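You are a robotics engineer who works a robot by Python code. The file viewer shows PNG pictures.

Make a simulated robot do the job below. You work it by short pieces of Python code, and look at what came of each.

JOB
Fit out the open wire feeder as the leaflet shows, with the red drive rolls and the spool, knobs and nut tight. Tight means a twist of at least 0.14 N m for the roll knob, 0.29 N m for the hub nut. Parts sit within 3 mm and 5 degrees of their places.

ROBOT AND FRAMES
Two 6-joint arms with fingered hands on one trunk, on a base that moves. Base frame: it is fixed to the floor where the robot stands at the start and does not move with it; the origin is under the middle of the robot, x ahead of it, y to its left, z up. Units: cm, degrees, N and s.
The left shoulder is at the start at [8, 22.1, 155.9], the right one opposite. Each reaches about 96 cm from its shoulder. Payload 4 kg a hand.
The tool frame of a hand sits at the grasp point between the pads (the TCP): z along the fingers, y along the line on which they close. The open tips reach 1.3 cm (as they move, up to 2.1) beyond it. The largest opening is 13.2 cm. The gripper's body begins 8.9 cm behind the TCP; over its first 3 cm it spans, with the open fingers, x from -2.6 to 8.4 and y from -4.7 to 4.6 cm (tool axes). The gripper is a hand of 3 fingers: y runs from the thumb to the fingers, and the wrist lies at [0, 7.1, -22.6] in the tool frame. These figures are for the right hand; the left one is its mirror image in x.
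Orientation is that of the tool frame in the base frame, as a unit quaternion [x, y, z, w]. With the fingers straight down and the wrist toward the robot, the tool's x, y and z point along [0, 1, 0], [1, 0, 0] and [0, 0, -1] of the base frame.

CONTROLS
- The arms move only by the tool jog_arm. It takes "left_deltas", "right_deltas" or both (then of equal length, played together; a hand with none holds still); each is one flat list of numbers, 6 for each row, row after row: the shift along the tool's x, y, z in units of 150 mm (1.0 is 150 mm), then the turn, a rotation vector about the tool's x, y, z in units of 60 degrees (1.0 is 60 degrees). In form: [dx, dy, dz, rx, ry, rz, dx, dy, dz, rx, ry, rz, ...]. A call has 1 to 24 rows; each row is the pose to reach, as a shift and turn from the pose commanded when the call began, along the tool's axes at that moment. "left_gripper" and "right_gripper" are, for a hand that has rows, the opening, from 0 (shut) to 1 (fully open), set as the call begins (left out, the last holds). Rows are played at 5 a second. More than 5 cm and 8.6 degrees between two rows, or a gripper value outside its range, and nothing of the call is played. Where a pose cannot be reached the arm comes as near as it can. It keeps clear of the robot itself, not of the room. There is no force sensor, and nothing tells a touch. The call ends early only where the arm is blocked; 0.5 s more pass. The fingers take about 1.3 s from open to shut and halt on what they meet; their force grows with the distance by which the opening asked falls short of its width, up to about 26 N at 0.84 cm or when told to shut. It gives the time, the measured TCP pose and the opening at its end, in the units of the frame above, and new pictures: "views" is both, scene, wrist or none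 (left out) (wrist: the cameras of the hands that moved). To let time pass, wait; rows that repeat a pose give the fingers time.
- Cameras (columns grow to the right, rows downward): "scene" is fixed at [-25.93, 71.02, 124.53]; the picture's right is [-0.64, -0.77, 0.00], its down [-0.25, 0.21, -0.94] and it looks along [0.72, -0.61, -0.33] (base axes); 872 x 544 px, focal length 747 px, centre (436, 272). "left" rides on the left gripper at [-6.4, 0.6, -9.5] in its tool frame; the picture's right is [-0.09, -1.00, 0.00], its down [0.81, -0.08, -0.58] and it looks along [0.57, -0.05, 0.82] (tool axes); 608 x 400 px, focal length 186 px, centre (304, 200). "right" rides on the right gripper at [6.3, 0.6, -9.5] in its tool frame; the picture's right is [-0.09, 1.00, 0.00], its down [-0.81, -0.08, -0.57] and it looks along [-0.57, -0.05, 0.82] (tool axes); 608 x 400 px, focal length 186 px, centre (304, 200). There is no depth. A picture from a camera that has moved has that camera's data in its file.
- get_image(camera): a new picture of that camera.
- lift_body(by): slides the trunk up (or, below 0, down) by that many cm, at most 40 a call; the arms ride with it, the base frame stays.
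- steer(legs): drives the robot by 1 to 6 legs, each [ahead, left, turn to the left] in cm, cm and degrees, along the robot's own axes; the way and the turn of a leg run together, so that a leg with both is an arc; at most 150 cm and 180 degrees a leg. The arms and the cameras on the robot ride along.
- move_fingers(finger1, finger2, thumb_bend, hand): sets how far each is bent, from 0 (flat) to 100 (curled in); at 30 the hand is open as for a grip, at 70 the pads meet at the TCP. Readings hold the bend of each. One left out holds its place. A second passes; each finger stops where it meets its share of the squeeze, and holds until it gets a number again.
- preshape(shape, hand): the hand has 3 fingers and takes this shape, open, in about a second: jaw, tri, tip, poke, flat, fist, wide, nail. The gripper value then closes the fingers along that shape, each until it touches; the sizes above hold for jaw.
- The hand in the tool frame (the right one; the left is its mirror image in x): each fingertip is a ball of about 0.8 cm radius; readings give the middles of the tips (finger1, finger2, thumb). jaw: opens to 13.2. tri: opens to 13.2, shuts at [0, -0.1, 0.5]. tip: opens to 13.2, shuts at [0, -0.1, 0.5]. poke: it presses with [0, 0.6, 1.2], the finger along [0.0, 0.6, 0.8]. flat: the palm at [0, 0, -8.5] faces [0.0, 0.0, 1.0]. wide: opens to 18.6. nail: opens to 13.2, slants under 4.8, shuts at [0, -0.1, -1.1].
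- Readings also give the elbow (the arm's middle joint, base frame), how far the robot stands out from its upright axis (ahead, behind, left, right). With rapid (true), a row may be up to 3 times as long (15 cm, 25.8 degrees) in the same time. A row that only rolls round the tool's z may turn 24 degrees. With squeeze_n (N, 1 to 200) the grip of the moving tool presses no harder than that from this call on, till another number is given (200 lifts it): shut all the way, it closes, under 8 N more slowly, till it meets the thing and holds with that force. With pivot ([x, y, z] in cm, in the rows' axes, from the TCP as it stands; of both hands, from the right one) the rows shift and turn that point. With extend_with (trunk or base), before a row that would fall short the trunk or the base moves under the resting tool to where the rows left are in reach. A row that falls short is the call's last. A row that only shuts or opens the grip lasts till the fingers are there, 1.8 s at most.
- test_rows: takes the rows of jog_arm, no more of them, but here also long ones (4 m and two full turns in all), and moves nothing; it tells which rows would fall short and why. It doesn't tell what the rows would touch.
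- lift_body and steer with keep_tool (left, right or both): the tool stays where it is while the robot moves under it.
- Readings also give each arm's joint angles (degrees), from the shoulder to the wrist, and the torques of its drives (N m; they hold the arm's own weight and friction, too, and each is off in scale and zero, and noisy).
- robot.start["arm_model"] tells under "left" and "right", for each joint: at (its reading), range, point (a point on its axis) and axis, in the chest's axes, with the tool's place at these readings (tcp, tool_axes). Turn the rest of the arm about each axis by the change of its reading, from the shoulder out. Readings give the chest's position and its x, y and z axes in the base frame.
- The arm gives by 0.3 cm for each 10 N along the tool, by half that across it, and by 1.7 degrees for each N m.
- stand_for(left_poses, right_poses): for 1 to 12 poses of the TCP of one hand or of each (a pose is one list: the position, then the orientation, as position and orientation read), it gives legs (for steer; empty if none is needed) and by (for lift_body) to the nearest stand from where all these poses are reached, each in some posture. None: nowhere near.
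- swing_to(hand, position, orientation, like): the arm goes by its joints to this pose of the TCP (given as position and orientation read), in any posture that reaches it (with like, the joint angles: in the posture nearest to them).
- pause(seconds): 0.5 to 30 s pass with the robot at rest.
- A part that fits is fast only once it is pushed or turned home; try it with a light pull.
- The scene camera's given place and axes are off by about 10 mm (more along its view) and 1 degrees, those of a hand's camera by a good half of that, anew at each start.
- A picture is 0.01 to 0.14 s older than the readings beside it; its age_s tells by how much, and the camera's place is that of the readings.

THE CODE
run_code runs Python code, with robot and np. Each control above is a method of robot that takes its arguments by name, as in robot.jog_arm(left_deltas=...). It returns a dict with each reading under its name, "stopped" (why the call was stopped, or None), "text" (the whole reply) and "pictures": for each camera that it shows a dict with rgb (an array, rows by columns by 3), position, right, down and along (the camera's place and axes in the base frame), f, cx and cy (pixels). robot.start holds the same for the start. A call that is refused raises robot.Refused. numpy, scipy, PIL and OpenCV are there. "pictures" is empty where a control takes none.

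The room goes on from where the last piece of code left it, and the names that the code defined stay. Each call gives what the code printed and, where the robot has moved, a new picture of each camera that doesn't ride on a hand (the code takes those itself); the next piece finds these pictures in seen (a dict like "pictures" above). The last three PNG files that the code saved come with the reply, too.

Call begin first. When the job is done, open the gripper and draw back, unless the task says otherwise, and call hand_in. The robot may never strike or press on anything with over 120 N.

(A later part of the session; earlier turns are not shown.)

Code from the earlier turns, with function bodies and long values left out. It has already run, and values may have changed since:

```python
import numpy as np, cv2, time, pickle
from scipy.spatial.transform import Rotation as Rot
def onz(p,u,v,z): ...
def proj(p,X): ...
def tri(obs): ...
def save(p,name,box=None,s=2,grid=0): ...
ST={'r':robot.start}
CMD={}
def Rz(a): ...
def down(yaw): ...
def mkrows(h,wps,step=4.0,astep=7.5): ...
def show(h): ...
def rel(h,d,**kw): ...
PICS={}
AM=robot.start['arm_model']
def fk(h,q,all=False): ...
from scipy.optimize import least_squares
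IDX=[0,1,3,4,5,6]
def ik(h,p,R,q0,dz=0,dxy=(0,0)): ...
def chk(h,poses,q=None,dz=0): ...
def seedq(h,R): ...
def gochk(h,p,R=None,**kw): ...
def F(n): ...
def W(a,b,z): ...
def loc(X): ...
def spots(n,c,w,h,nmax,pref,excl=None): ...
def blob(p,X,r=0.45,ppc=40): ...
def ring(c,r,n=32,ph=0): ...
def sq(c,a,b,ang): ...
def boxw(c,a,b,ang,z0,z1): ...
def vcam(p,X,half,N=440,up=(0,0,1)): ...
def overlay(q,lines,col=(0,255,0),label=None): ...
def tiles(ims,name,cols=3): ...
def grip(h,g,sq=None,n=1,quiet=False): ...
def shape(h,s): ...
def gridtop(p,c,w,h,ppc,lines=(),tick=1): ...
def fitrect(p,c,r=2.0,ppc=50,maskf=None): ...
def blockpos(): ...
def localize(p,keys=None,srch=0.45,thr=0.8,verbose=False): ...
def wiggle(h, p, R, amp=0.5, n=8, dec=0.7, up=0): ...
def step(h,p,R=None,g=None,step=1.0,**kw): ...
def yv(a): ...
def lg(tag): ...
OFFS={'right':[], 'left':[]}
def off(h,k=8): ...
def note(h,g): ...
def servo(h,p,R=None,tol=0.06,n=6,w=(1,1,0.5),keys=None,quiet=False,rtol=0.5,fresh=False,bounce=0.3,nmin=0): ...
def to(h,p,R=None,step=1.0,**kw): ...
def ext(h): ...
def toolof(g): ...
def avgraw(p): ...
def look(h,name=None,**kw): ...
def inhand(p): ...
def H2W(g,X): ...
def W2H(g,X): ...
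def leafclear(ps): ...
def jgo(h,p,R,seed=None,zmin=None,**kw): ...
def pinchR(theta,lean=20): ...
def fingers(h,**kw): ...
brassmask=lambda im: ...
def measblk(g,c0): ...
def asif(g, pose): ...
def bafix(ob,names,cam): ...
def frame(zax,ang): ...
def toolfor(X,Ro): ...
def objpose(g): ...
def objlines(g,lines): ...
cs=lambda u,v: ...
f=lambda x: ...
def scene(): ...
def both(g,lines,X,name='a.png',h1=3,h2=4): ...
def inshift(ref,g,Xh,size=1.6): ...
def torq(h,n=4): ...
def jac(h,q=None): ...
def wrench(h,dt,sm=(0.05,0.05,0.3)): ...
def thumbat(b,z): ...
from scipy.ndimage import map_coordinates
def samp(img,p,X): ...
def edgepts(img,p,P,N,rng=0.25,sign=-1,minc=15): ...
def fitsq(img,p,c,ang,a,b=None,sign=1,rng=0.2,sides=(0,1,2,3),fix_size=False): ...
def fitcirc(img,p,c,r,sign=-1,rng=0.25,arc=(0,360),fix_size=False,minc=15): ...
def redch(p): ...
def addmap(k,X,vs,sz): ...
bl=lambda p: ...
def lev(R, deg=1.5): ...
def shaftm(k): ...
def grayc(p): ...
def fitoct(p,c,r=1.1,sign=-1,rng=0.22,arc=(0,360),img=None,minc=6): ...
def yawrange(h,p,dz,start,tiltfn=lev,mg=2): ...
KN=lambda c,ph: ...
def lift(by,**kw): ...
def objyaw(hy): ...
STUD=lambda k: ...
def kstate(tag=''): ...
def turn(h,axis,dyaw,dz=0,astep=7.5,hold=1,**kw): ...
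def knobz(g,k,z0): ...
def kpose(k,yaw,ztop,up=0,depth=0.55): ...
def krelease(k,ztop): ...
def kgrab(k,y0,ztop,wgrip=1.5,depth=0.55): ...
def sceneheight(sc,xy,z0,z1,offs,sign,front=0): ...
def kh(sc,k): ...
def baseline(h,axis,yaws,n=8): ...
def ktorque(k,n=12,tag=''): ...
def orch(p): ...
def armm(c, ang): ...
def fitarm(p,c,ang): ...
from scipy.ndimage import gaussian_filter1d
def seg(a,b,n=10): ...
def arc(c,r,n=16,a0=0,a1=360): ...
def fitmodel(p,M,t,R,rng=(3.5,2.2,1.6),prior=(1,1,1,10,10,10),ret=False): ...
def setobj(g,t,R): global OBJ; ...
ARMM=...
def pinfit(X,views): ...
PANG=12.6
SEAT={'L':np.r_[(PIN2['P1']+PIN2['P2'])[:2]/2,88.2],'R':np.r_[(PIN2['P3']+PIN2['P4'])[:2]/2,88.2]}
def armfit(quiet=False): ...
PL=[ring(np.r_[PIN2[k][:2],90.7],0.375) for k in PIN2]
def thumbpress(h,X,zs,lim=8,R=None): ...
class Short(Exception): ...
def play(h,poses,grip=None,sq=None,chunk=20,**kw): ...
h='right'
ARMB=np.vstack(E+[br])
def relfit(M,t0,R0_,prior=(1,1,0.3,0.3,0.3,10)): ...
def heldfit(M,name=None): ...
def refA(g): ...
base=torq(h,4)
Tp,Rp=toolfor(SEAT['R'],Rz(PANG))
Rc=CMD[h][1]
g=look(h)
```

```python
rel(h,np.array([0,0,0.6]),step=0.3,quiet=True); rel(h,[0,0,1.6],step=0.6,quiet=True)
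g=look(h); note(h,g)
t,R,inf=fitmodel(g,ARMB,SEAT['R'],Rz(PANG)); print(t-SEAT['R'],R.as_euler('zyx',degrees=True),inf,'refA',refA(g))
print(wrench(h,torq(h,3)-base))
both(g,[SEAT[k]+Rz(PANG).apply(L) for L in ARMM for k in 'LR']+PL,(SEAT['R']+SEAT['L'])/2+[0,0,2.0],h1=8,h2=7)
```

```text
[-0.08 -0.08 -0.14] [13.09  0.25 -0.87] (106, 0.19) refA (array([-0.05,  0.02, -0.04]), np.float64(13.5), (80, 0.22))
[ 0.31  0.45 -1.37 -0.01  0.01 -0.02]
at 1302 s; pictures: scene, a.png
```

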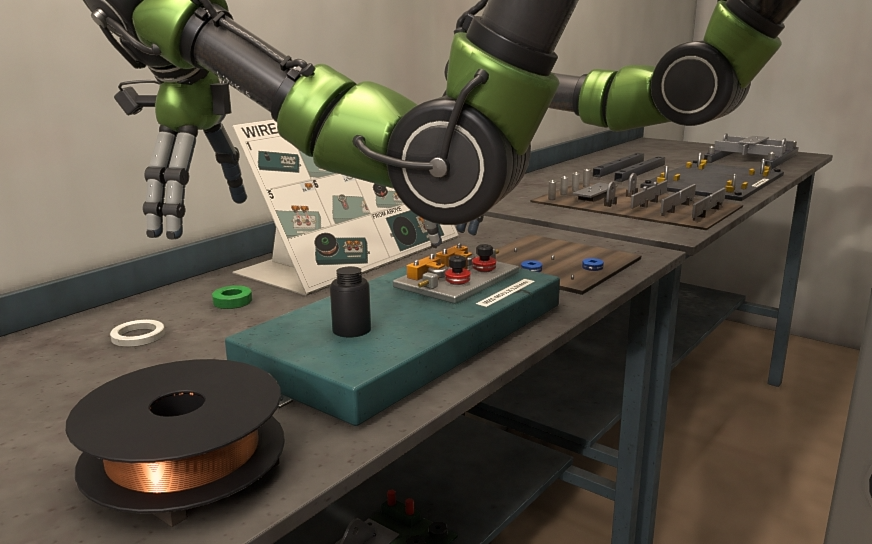

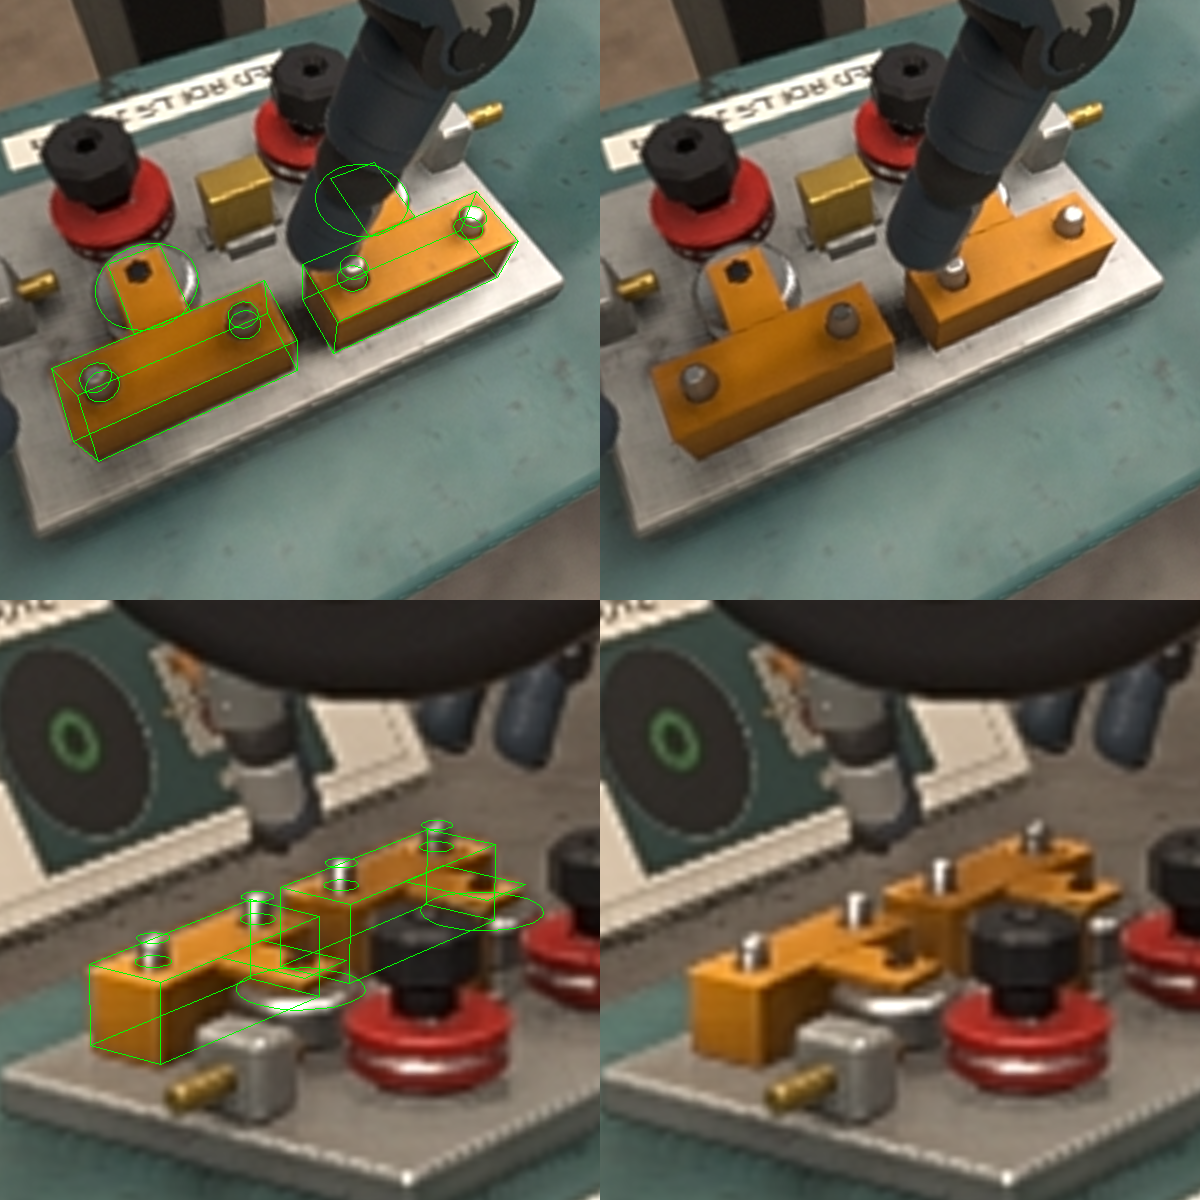

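```python
thumbpress(h,SEAT['R']+[0,0,1.95],(0.15,-0.05,-0.2,-0.35,-0.5),lim=7)
g=look(h,'armsdone'); t,R,inf=fitmodel(g,ARMB,SEAT['R'],Rz(PANG)); print(t-SEAT['R'],R.as_euler('zyx',degrees=True),inf,'refA',refA(g))
both(g,[SEAT[k]+Rz(PANG).apply(L) for L in ARMM for k in 'LR'],(SEAT['R']+SEAT['L'])/2+[0,0,2.0],h1=8,h2=7)
rel(h,[0,0,4],step=1.5,quiet=True)
print(PICS.keys())
```

```text
tool err [0.09 0.   0.65] 3
  dz 0.15 F [-0.33 -0.94 -1.83 -0.01 -0.03  0.01] [0.02, -4.0, 0.33]
  dz -0.05 F [-0.01 -0.02 -6.53 -0.01 -0.01  0.05] [0.01, -4.05, 0.39]
  dz -0.2 F [ 0.63  0.43 -8.2  -0.01 -0.03 -0.  ] [0.04, -3.96, 0.4]
[-0.06 -0.03 -0.11] [13.23  0.2  -0.38] (99, 0.22) refA (array([-0.03,  0.04, -0.02]), np.float64(13.6), (82, 0.25))
dict_keys(['R1', 'L1', 'LF0', 'LP2', 'LP3', 'LP4', 'LPtop', 'LP5', 'LP7', 'LPab', 'D-77', 'Da', 'Db', 'Dc', 'Dd', 'De', 'Ba', 'Bb', 'Bc', 'Bd', 'Be', 'Df', 'Dg', 'Dh', 'Di', 'Ta', 'Tb', 'Tc', 'Td', 'Te', 'sh_jaw_0.28', 'sh_jaw_0.1', 'sh_tri_0.28', 'sh_tri_0.1', 'sh_tip_0.28', 'sh_tip_0.1', 'sh_nail_0.28', 'sh_nail_0.1', 'blk0', 'blk1', 'blk2', 'blk3', 'blk4', 'blk5', 'La', 'Lb', 'Lc', 'Ld', 'Le', 'Lf', 'G1', 'G2', 'G3', 'G4', 'roll1', 'RR1', 'roll2', 'RR2', 'K1a', 'kn1', 'KL', 'K2a', 'kn2', 'KK', 'KK2', 'armA', 'B_over', 'B_over2', 'B_hover', 'armsdone'])
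at 1316 s; pictures: scene, a.png
```

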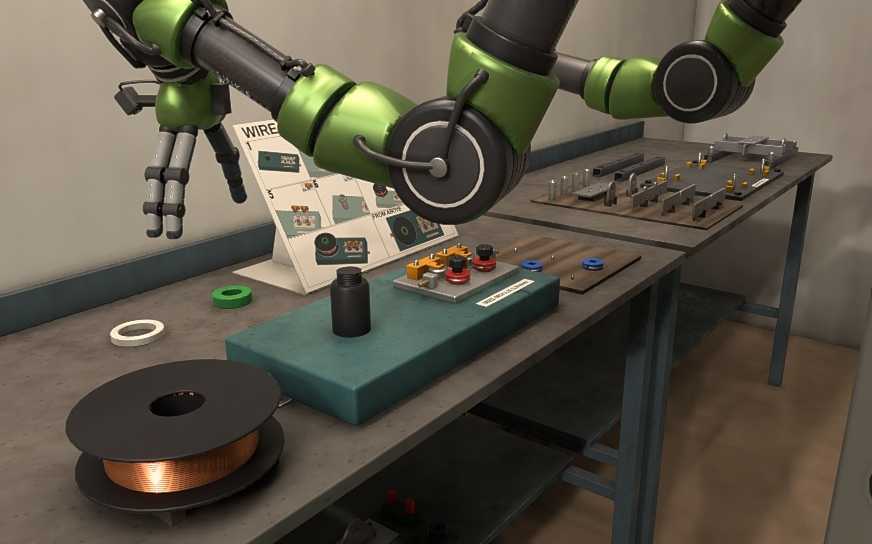

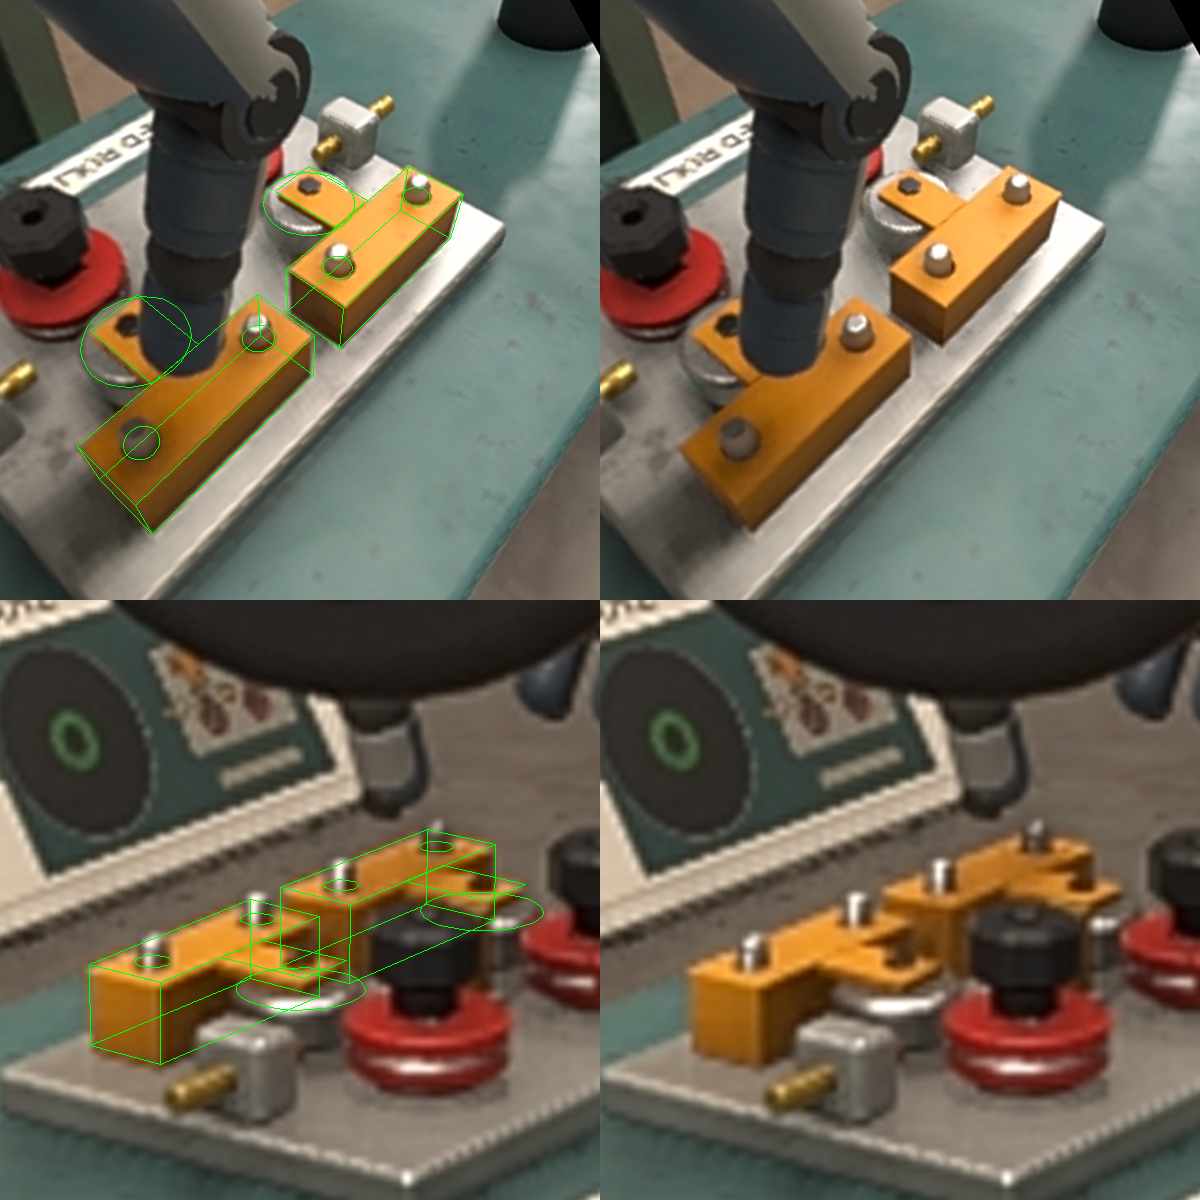

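```python
h='right'
wp=[([58,-20,99],down(-105)),([52,-38,103],down(-128))]
ps=mkrows(h,wp); print(chk(h,ps))
if chk(h,ps)[0]<0.1 and chk(h,ps)[1]>2: play(h,ps,grip=1.0); show(h)
gl=look('left','L_park'); print(gl['n'],gl['d'])
save(gl,'b.png')
tiles([PICS[k]['rgb'] for k in ('LP5','LP7','LPab','LPtop')],'a.png',2)
```

```text
(np.float64(0.0), np.float64(10.5), array([  29.,   14.,    0.,  102.,   41., -104.,  114.]))
right t 1318.6 pos [ 51.62 -38.12 102.75] yaw -127.9 err [-0.38 -0.12 -0.25] rot [0.   0.   0.08] w 13.19 q [29.1, 13.5, 0.0, 103.6, 41.3, -104.9, 114.2]
0 [0. 0. 0. 0. 0. 0.]
at 1319 s; pictures: scene, b.png, a.png
```

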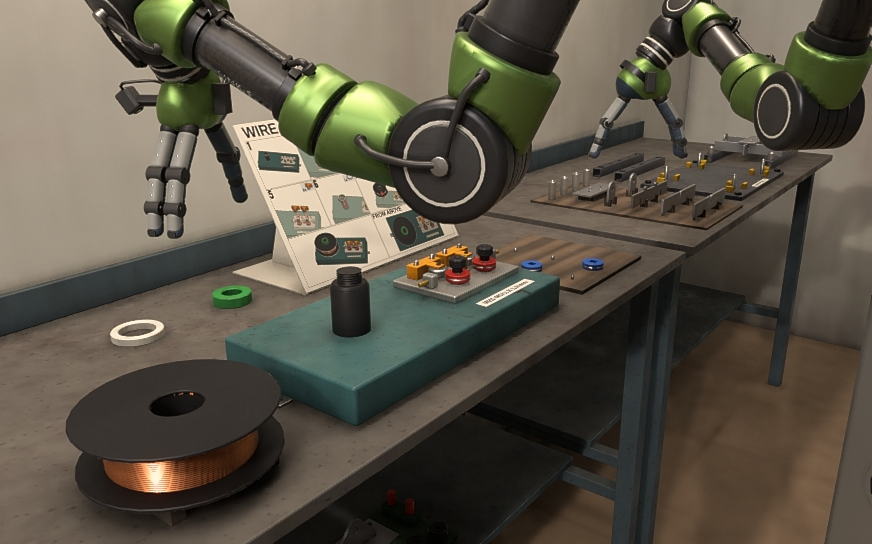

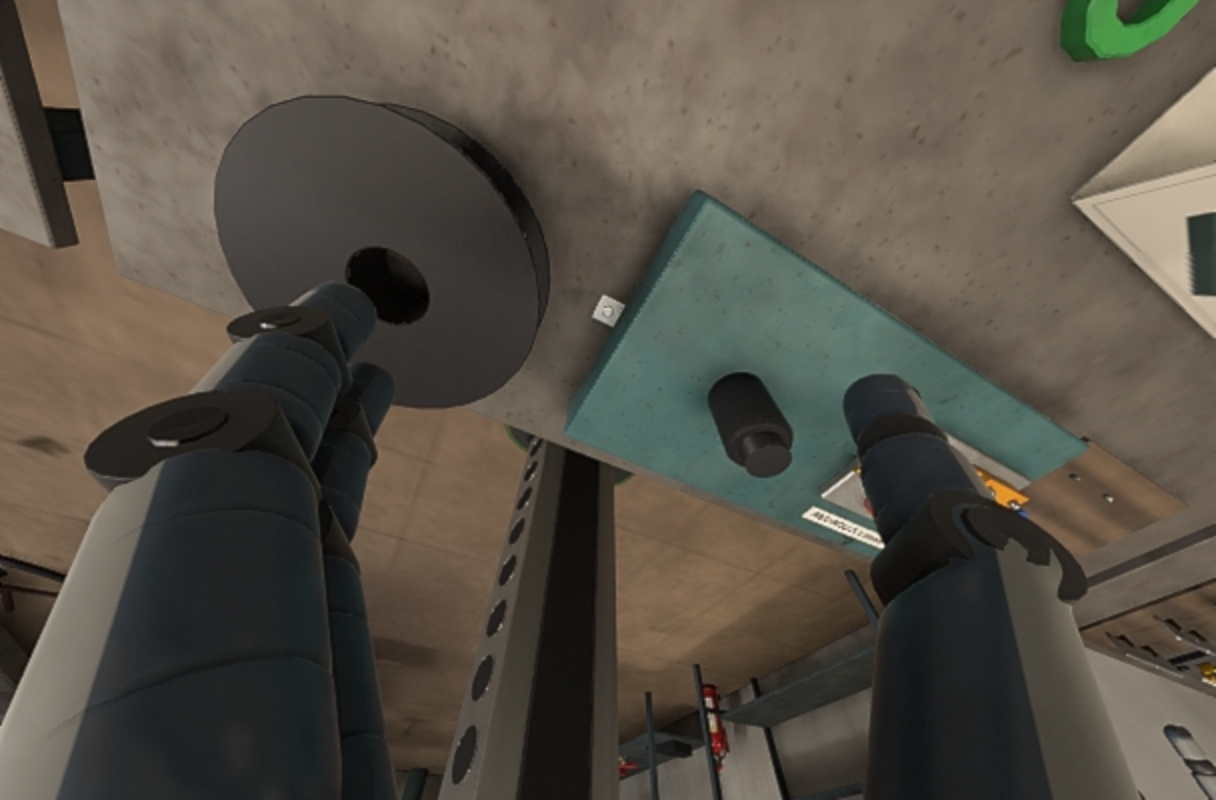

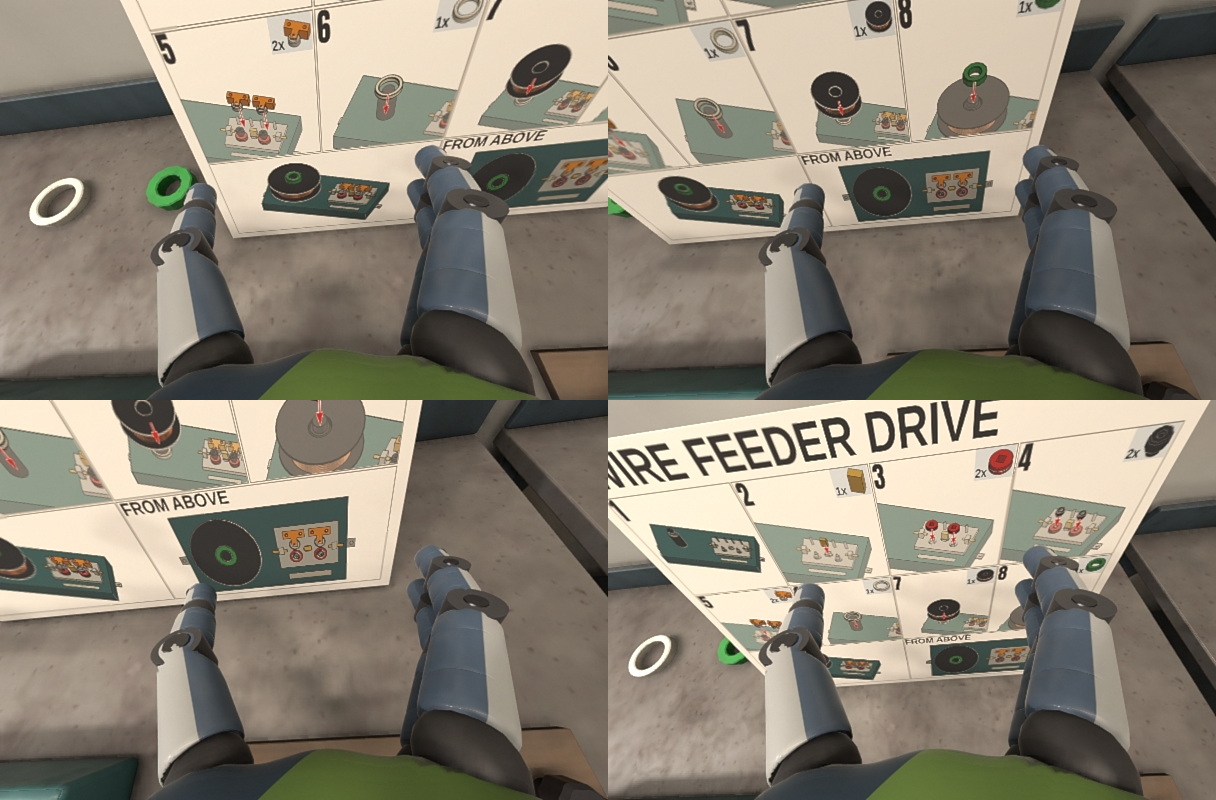

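```python
sc=scene(); PICS['sc6']=sc
Xs,e=tri([(sc,177.5,404),(gl,388/2,286/2)]); print('spool top centre',Xs,e)
Xh,e=tri([(sc,348.5,271),(gl,768/2,461/2)]); print('hub top',Xh,e)
print('ring',onz(sc,137,329,83),'nut',onz(sc,232,291,83.7))
tiles([vcam(sc,Xh-[0,0,4.5],7,600)['rgb'],vcam(sc,Xs-[0,0,3],13,600)['rgb'],vcam(sc,onz(sc,137,332,82.5),6,600)['rgb'],vcam(sc,onz(sc,232,296,83),6,600)['rgb']],'a.png',2)
```

```text
spool top centre [40.65 49.46 89.29] [0.048, 0.048]
hub top [49.59 23.25 94.96] [0.047, 0.047]
ring [76.48 41.87 83.  ] nut [80.34 25.55 83.7 ]
at 1319 s; pictures: a.png
```

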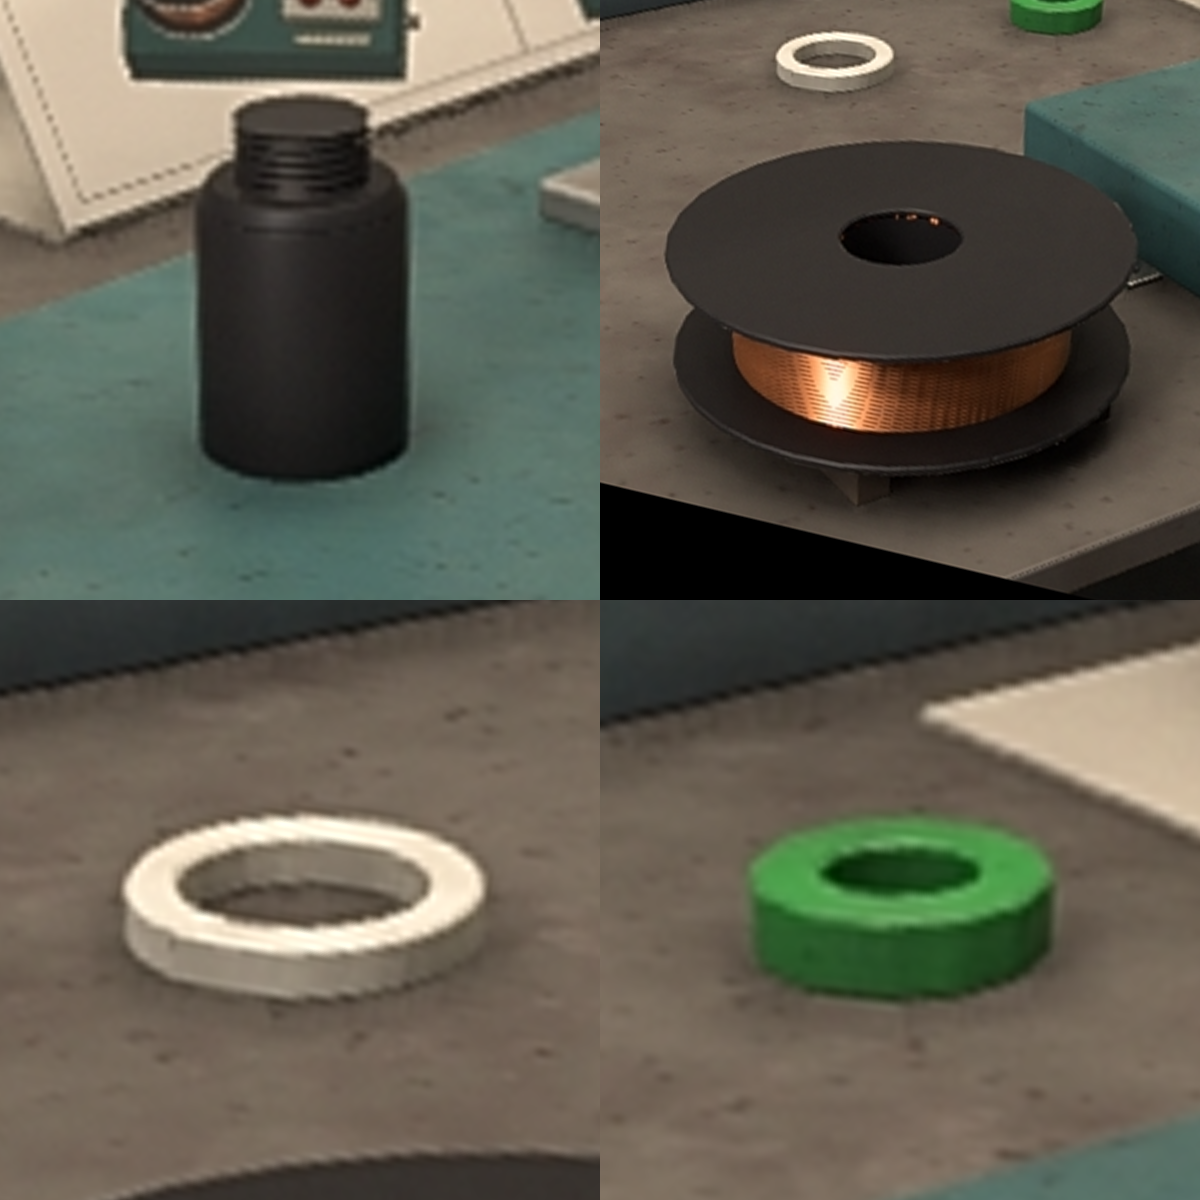

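```python
h='left'
print(ST['r']['chest position'])
def feas(h,p,yaws,dzs,tf=lambda R:lev(R,1.0)):
    m=AM[h]
    for dz in dzs:
        out=[]
        for y in yaws:
            R=tf(down(y)); q,e=ik(h,p,R,seedq(h,R),dz)
            mm=min(min(q[i]-m['range'][i][0],m['range'][i][1]-q[i]) for i in IDX)
            out.append('%d:%s'%(y,('%d'%mm) if e<0.05 else '-'))
        print('  dz',dz,' '.join(out))
Y=[-170,-150,-120,-90,-60,-30,0,30,60,90,120,150,170]
for nm,p in (('ring',[76.5,41.9,83.3]),('nut',[80.3,25.5,83.5]),('hub low',[49.6,23.2,88.3]),('hub high',[49.6,23.2,98])):
    print(nm); feas(h,p,Y,(-25,-15,-8,0,8))
```

```text
[0.33, -0.09, 149.02]
ring
  dz -25 -170:- -150:8 -120:42 -90:10 -60:- -30:- 0:- 30:- 60:- 90:- 120:- 150:41 170:22
  dz -15 -170:- -150:12 -120:- -90:- -60:- -30:- 0:- 30:- 60:- 90:- 120:- 150:- 170:27
  dz -8 -170:- -150:- -120:- -90:- -60:- -30:- 0:- 30:- 60:- 90:- 120:- 150:- 170:-
  dz 0 -170:- -150:- -120:- -90:- -60:- -30:- 0:- 30:- 60:- 90:- 120:- 150:- 170:-
  dz 8 -170:- -150:- -120:- -90:- -60:- -30:- 0:- 30:- 60:- 90:- 120:- 150:- 170:-
nut
  dz -25 -170:0 -150:24 -120:26 -90:- -60:- -30:- 0:- 30:- 60:- 90:- 120:17 150:31 170:7
  dz -15 -170:3 -150:- -120:- -90:- -60:- -30:- 0:- 30:- 60:- 90:- 120:- 150:- 170:12
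  dz -8 -170:- -150:- -120:- -90:- -60:- -30:- 0:- 30:- 60:- 90:- 120:- 150:- 170:-
  dz 0 -170:- -150:- -120:- -90:- -60:- -30:- 0:- 30:- 60:- 90:- 120:- 150:- 170:-
  dz 8 -170:- -150:- -120:- -90:- -60:- -30:- 0:- 30:- 60:- 90:- 120:- 150:- 170:-
hub low
  dz -25 -170:- -150:11 -120:1 -90:- -60:- -30:- 0:- 30:- 60:- 90:- 120:0 150:10 170:1
  dz -15 -170:0 -150:20 -120:14 -90:- -60:- -30:- 0:- 30:- 60:- 90:- 120:13 150:23 170:3
  dz -8 -170:2 -150:24 -120:24 -90:6 -60:- -30:- 0:- 30:- 60:- 90:4 120:22 150:27 170:5
  dz 0 -170:3 -150:29 -120:34 -90:16 -60:0 -30:- 0:- 30:- 60:- 90:15 120:33 150:33 170:8
  dz 8 -170:6 -150:36 -120:45 -90:27 -60:13 -30:3 0:0 30:2 60:11 90:26 120:43 150:40 170:11
hub high
  dz -25 -170:- -150:- -120:- -90:- -60:- -30:- 0:- 30:- 60:- 90:- 120:- 150:- 170:-
  dz -15 -170:- -150:11 -120:1 -90:- -60:- -30:- 0:- 30:- 60:- 90:- 120:0 150:11 170:1
  dz -8 -170:0 -150:18 -120:11 -90:- -60:- -30:- 0:- 30:- 60:- 90:- 120:9 150:21 170:3
  dz 0 -170:1 -150:23 -120:21 -90:4 -60:- -30:- 0:- 30:- 60:- 90:2 120:20 150:26 170:5
  dz 8 -170:3 -150:28 -120:32 -90:14 -60:- -30:- 0:- 30:- 60:- 90:12 120:30 150:32 170:7
at 1319 s; pictures: none, as the robot has not moved
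```

```python
h='left'
V={'Ha':([50,24,101],100),'Hb':([48,24,101],150),'Hc':([54,22,100],-150),'Hd':([46,30,100],120),'Sa':([42,48,100],120),'Sb':([44,50,98],150)}
for n in ('Ha','Hb'):
    p,y=V[n]; gochk(h,p,down(y),quiet=True); g=look(h,n); print(n,g['n'],g['d'],ST['r']['left_joint angles'])
for n in ('Hd','Sa','Sb'):
    p,y=V[n]; gochk(h,p,down(y),quiet=True); g=look(h,n); print(n,g['n'],g['d'],ST['r']['left_joint angles'])
tiles([PICS[k]['rgb'] for k in ('Ha','Hb','Hd','Sa','Sb')],'a.png',2)
```

```text
Ha 1 [0. 0. 0. 0. 0. 0.] [12.5, 7.6, 0.0, 108.1, 43.6, -110.7, 105.1]
Hb 1 [0. 0. 0. 0. 0. 0.] [9.3, -2.8, 0.0, 120.1, 24.4, -84.8, 145.5]
Hd 1 [0. 0. 0. 0. 0. 0.] [22.6, 0.9, 0.0, 114.3, 41.6, -104.5, 111.9]
Traceback (most recent call last):
  File "code129", line 6, in <module>
    p,y=V[n]; gochk(h,p,down(y),quiet=True); g=look(h,n); print(n,g['n'],g['d'],ST['r']['left_joint angles'])
              ~~~~~^^^^^^^^^^^^^^^^^^^^^^^^
  File "code15", line 5, in gochk
    if c[0]>0.15: raise Exception('path not feasible %s'%(c,))
                  ^^^^^^^^^^^^^^^^^^^^^^^^^^^^^^^^^^^^^^^^^^^^
Exception: path not feasible (np.float64(0.84), np.float64(0.0), array([  46.,   11.,    0.,  102.,   43., -115.,   93.]))
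at 1324 s; pictures: scene
```

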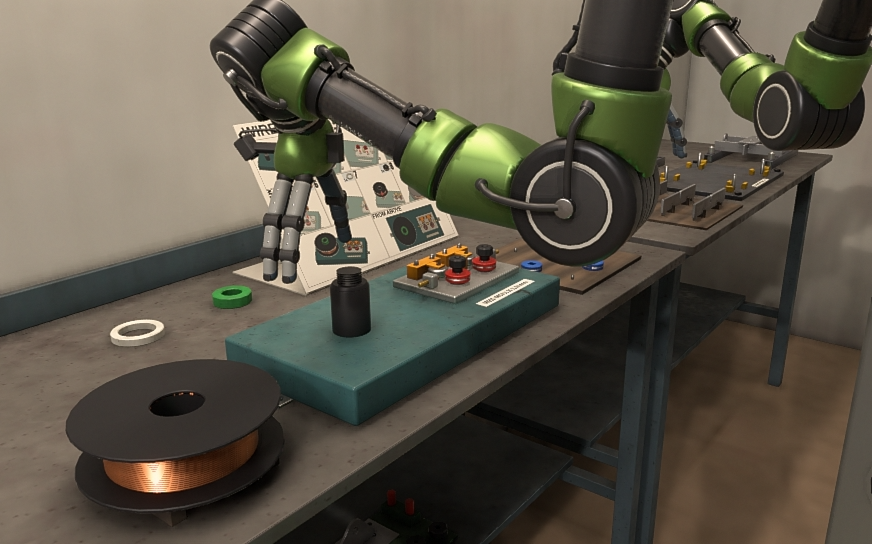

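```python
V.update({'Sa':([44,46,99],145),'Sb':([43,50,96],178)})
for n in ('Sa','Sb'):
    p,y=V[n]
    try: gochk(h,p,down(y),quiet=True)
    except Exception as e: print(e); continue
    g=look(h,n); print(n,g['n'],g['d'],ST['r']['left_joint angles'])
tiles([PICS[k]['rgb'] for k in ('Ha','Hb','Hd','Sa','Sb') if k in PICS],'a.png',2)
```

```text
Sa 0 [0. 0. 0. 0. 0. 0.] [43.2, 6.3, 0.0, 105.8, 39.8, -99.8, 113.3]
Sb 0 [0. 0. 0. 0. 0. 0.] [45.5, 3.0, 0.0, 104.7, 29.0, -79.7, 134.3]
at 1327 s; pictures: scene, a.png
```

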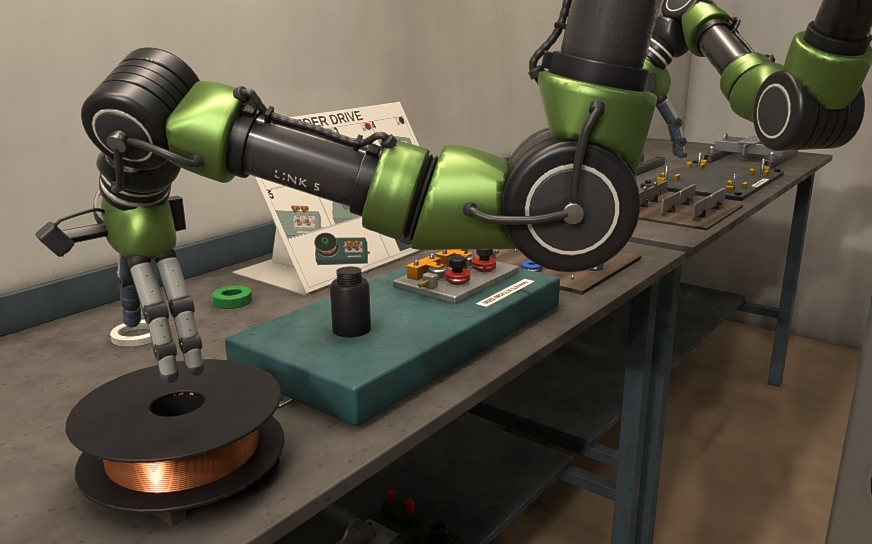

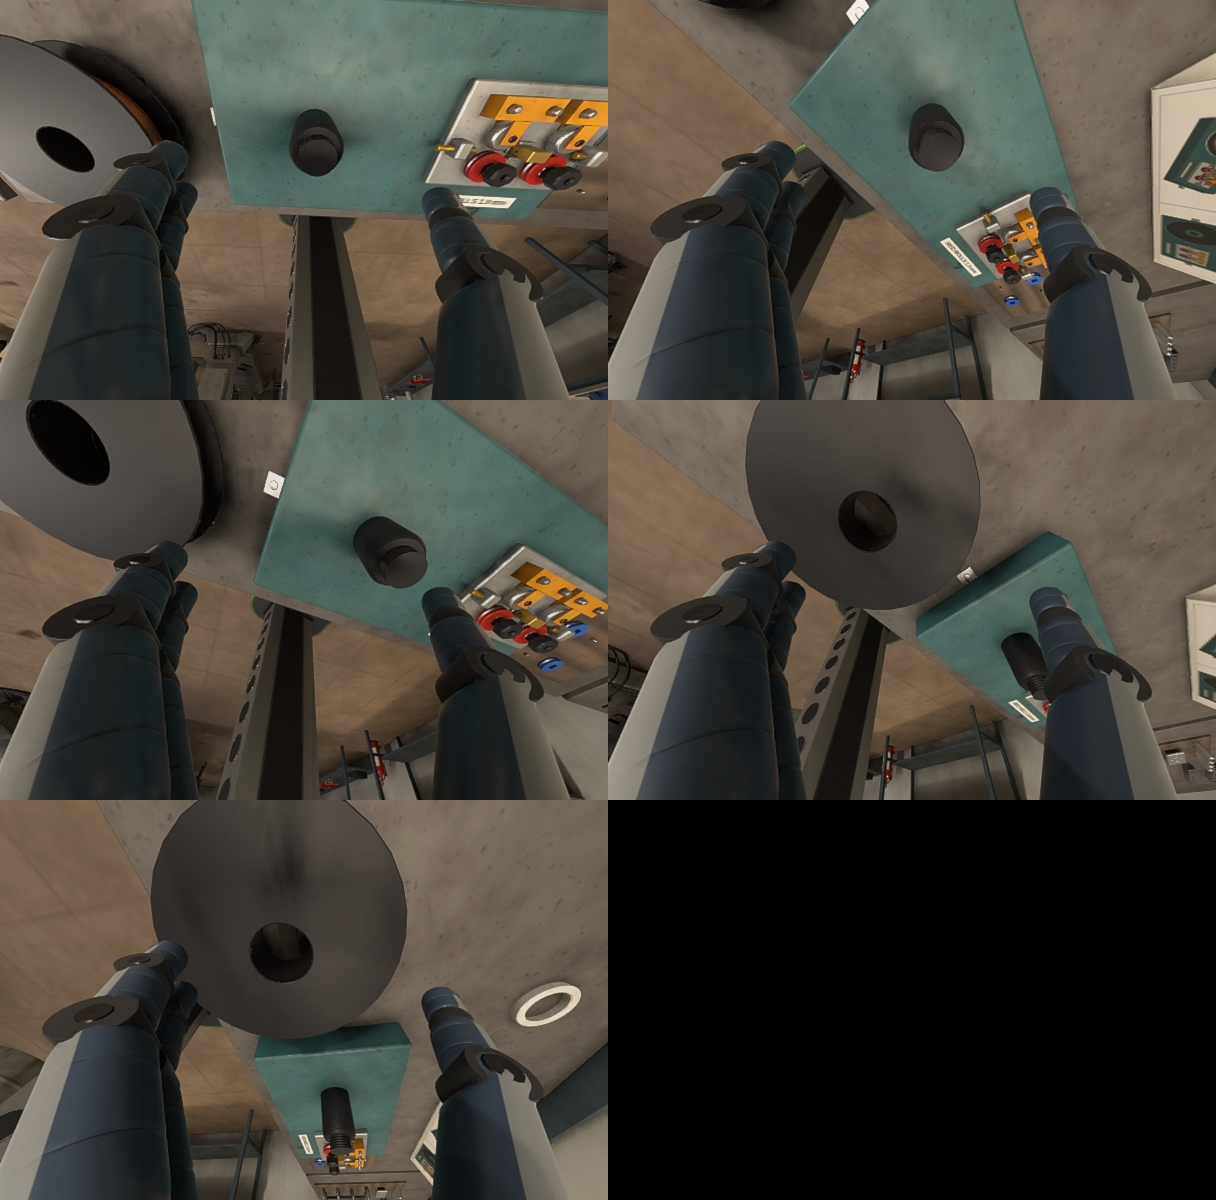

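```python
src='''
def edgesearch(p,M,rg,ming=4):
    img=p['rgb'].astype(np.float32); X=M[:,:3]
    U=proj(p,X); T=proj(p,X+0.01*M[:,3:6])-U; T/=np.linalg.norm(T,axis=1)[:,None]; N=np.c_[-T[:,1],T[:,0]]
    s=np.linspace(-rg,rg,41); UV=U[:,None,:]+s[None,:,None]*N[:,None,:]-0.5
    V=np.stack([map_coordinates(img[...,c],[UV[...,1],UV[...,0]],order=1,mode='nearest') for c in range(3)],-1)
    G=np.linalg.norm(gaussian_filter1d(V,0.45/(s[1]-s[0]),axis=1,order=1,mode='nearest'),axis=2)/(s[1]-s[0])
    j=G.argmax(1); w=np.clip(G-0.6*G.max(1)[:,None],0,None)*(abs(s[None,:]-s[j][:,None])<1.2); d=(w@s)/np.maximum(w.sum(1),1e-9)
    H,W=img.shape[:2]
    ok=(G.max(1)>ming)&(j>1)&(j<39)&(U[:,0]>4)&(U[:,0]<W-4)&(U[:,1]>4)&(U[:,1]<H-4)&((X-p['position'])@p['along']>1)
    return U+d[:,None]*N,N,ok
def moved(p,d):
    q=dict(p); Rd=Rot.from_rotvec(np.radians(d[3:]))
    q.update(position=np.array(p['position'])+d[:3],right=Rd.apply(p['right']),down=Rd.apply(p['down']),along=Rd.apply(p['along'])); return q
def fitgen(views,mf,x0,prior,rng=(4,2.5,1.6),cam=0.0,ming=4):
    x0=np.array(x0,float); n=len(x0); x=np.r_[x0,np.zeros(6*len(views) if cam else 0)]
    vw=lambda x,i:moved(views[i],x[n+6*i:n+6*i+6]) if cam else views[i]
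    pr=np.r_[prior,np.tile([0.08]*3+[0.12]*3,len(views))*cam if cam else []]; c0=x.copy()
    for rg in rng:
        E=[edgesearch(vw(x,i),mf(x[:n],views[i]),rg,ming) for i in range(len(views))]
        def res(x): return [((proj(vw(x,i),mf(x[:n],views[i])[ok,:3])-Q[ok])*N[ok]).sum(1) for i,(Q,N,ok) in enumerate(E)]
        def f(x,s):
            r=np.concatenate(res(x))/s; return np.r_[np.sign(r)*np.sqrt(np.log1p(r**2)),(x-c0)/pr]
        x=least_squares(f,x,args=(rg/2,)).x; x=least_squares(f,x,args=(0.35,)).x
    return x[:n],[(len(r),round(float(np.median(abs(r))),2) if len(r) else None) for r in res(x)],x[n:].reshape(-1,6)
def azim(p,c): d=np.array(p['position'])[:2]-np.array(c)[:2]; return np.degrees(np.arctan2(d[1],d[0])),np.linalg.norm(d)
def silh(p,c,r,z0,z1,n=8):
    a,D=azim(p,c); b=np.degrees(np.arccos(min(r/D,0.999)))
    return np.vstack([seg(np.r_[c[:2],z0]+r*yv(a+s*b),np.r_[c[:2],z1]+r*yv(a+s*b),n) for s in (-1,1)])
def cyl(c,r,z0,z1,p=None):
    L=[ring([c[0],c[1],z0],r,48),ring([c[0],c[1],z1],r,48)]
    if p is not None:
        S=silh(p,np.array(c),r,z0,z1,2); L+=[S[:2,:3],S[2:,:3]]
    return L
'''
open('lib15.py','w').write(src); exec(src)
def hubm(x,p):
    c=np.array([x[0],x[1],87.0]); a,D=azim(p,c); b=np.degrees(np.arccos(min(2.5/max(D,1e-3),0.99))) if 0 else 55
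    return np.vstack([arc(c,x[2],14,a-b,a+b),silh(p,c,x[2],87.2,92.5),arc([x[0],x[1],x[4]],x[3],24)])
vs=[PICS[k] for k in ('L_park','Ha','Hb','Hd','sc6')]
xh,inf,D=fitgen(vs,hubm,[49.6,23.25,2.5,1.5,95.0],[1,1,.3,.3,1],cam=1); print(xh,inf); print(D)
def spm(x,p): 
    c=[x[0],x[1],x[2]]; return np.vstack([arc(c,x[3],60),arc(c,x[4],30)])
vs2=[PICS[k] for k in ('L_park','Ha','Hd','Sa','Sb','sc6')]
xs,inf,D2=fitgen(vs2,spm,[40.65,49.46,89.3,10,2.6],[1,1,1,.5,.3],cam=1); print(xs,inf)
HL=lambda p:cyl(xh,xh[2],87,93.2,p)+cyl(xh,xh[3],93.4,xh[4],p)
tiles([overlay(vcam(p,[xh[0],xh[1],91],6,400),HL(p)) for p in vs]+[overlay(vcam(p,xs[:3]-[0,0,2],13,400),cyl(xs,xs[3],xs[2]-5.4,xs[2])+[ring(xs[:3],xs[4])]) for p in (vs2[1],vs2[3],vs2[4],vs2[5])],'a.png',3)
```

```text
[49.52 23.22  2.46  1.59 95.07] [(54, 0.07), (54, 0.09), (51, 0.1), (53, 0.1), (54, 0.13)]
[[-0.01  0.06  0.06  0.02  0.01 -0.02]
 [-0.06 -0.04  0.01  0.01 -0.    0.  ]
 [ 0.03 -0.02 -0.03 -0.02 -0.    0.01]
 [ 0.03  0.01 -0.01  0.05 -0.01  0.01]
 [ 0.01 -0.01 -0.    0.02 -0.07 -0.01]]
[40.66 49.41 89.51  9.89  2.63] [(79, 0.24), (54, 0.11), (49, 0.24), (74, 0.18), (79, 0.24), (90, 0.34)]
at 1327 s; pictures: a.png
```

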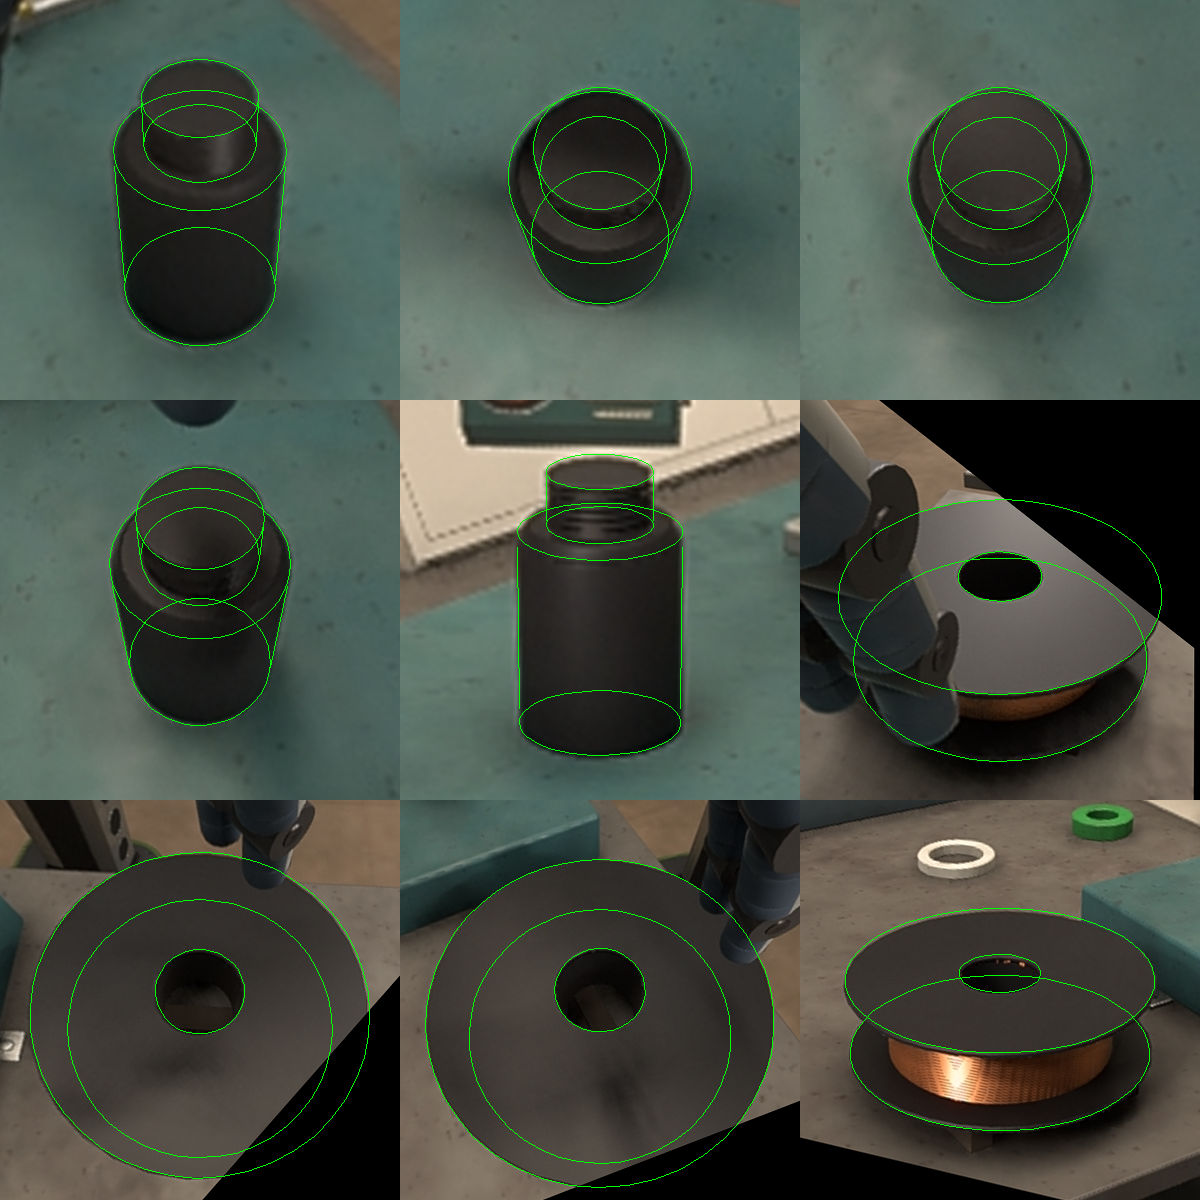

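```python
HUB=np.array([xh[0],xh[1],0]); SP0=xs[:3].copy()
def armpts(h,q,dz=0): 
    p,R,pts=fk(h,q,True); return np.array(pts)+[0,0,dz]
for h,p,y in (('right',[62,-30,100],-152),('left',[62,32,100],155),('left',[76.5,41.9,83.3],160),('left',[76.5,41.9,92],160),('left',[80.3,25.5,83.5],160),('left',[49.5,23.2,98],155),('left',[49.5,23.2,88.3],155)):
    for dz in (-17,-20):
        R=down(y); q,e=ik(h,p,R,seedq(h,R),dz); print(h,p,dz,round(e,2),q.round(0),armpts(h,q,dz)[[1,3,5]].round(0).tolist())
```

```text
right [62, -30, 100] -17 0.0 [  13.   30.    0.  104.   26. -101.  151.] [[8.0, -22.0, 132.0], [29.0, -27.0, 101.0], [56.0, -33.0, 123.0]]
right [62, -30, 100] -20 0.0 [  13.   33.    0.  105.   26. -105.  153.] [[8.0, -22.0, 129.0], [31.0, -27.0, 100.0], [56.0, -33.0, 123.0]]
left [62, 32, 100] -17 0.0 [  15.   30.    0.  104.   25. -101.  152.] [[8.0, 22.0, 132.0], [29.0, 28.0, 101.0], [56.0, 35.0, 123.0]]
left [62, 32, 100] -20 0.0 [  15.   33.    0.  105.   25. -104.  154.] [[8.0, 22.0, 129.0], [31.0, 28.0, 100.0], [56.0, 35.0, 123.0]]
left [76.5, 41.9, 83.3] -17 0.0 [ 20.  52.   0.  35.  29. -57. 131.] [[8.0, 22.0, 132.0], [38.0, 33.0, 112.0], [70.0, 44.0, 106.0]]
left [76.5, 41.9, 83.3] -20 0.0 [ 20.  51.   0.  42.  27. -63. 134.] [[8.0, 22.0, 129.0], [38.0, 33.0, 108.0], [70.0, 44.0, 106.0]]
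left [76.5, 41.9, 92] -17 0.0 [ 20.  51.   0.  51.  26. -71. 139.] [[8.0, 22.0, 132.0], [38.0, 33.0, 111.0], [70.0, 44.0, 115.0]]
left [76.5, 41.9, 92] -20 0.0 [ 20.  52.   0.  54.  25. -75. 141.] [[8.0, 22.0, 129.0], [38.0, 33.0, 109.0], [70.0, 44.0, 115.0]]
left [80.3, 25.5, 83.5] -17 0.0 [  5.  52.   0.  34.  20. -51. 147.] [[8.0, 22.0, 132.0], [40.0, 25.0, 112.0], [74.0, 28.0, 106.0]]
left [80.3, 25.5, 83.5] -20 0.0 [  5.  51.   0.  41.  19. -57. 150.] [[8.0, 22.0, 129.0], [39.0, 25.0, 108.0], [74.0, 28.0, 106.0]]
left [49.5, 23.2, 98] -17 0.0 [   6.   12.    0.  130.   20. -105.  161.] [[8.0, 22.0, 132.0], [19.0, 23.0, 96.0], [43.0, 26.0, 121.0]]
left [49.5, 23.2, 98] -20 0.0 [   6.   16.    0.  132.   21. -111.  163.] [[8.0, 22.0, 129.0], [22.0, 24.0, 94.0], [43.0, 26.0, 121.0]]
left [49.5, 23.2, 88.3] -17 0.0 [  6.   2.   0. 123.  20. -89. 155.] [[8.0, 22.0, 132.0], [13.0, 23.0, 95.0], [43.0, 26.0, 111.0]]
left [49.5, 23.2, 88.3] -20 0.0 [  6.   4.   0. 126.  20. -94. 156.] [[8.0, 22.0, 129.0], [15.0, 23.0, 92.0], [43.0, 26.0, 111.0]]
at 1327 s; pictures: none, as the robot has not moved
```

```python
gochk('left',[46,46,102],down(160)); gochk('left',[62,32,117],down(155))
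gochk('right',[62,-30,117],down(-152))
lift(-17)
h='left'
gochk(h,[73,41,96],down(160)); g=look(h,'Ra'); print(g['n'])
gochk(h,[76.5,41.9,90],down(160)); g=look(h,'Rb')
tiles([PICS[k]['rgb'] for k in ('Ra','Rb')],'a.png',2)
```

```text
left t 1328.1 pos [ 45.95  46.18 101.78] yaw 160.0 err [-0.05  0.18 -0.22] rot [-0.09 -0.07 -0.04] w 13.17 q [40.5, 7.5, 0.0, 109.7, 34.3, -93.9, 129.1]
left t 1330.1 pos [ 61.93  31.85 117.25] yaw 155.3 err [-0.07 -0.15  0.25] rot [-0.41  0.01  0.25] w 13.17 q [15.3, 29.9, 0.0, 105.3, 25.2, -101.2, 152.6]
right t 1331.7 pos [ 61.83 -30.25 116.84] yaw -151.8 err [-0.17 -0.25 -0.16] rot [ 0.2  -0.12  0.25] w 13.19 q [13.7, 29.2, 0.0, 105.8, 26.2, -101.5, 151.2]
[0.42, -0.0, 131.98] [-57.1, 26.9]
left t 1335.6 pos [72.43 40.76 95.97] yaw 159.9 err [-0.57 -0.24 -0.03] rot [-0.2   0.28 -0.11] w 13.17 q [20.2, 44.2, 0.0, 71.1, 24.9, -83.5, 144.0]
0
left t 1336.6 pos [76.18 41.65 89.81] yaw 159.8 err [-0.32 -0.25 -0.19] rot [-0.25 -0.04 -0.2 ] w 13.17 q [19.8, 48.9, 0.0, 51.5, 26.4, -69.6, 137.6]
at 1337 s; pictures: scene, a.png
```

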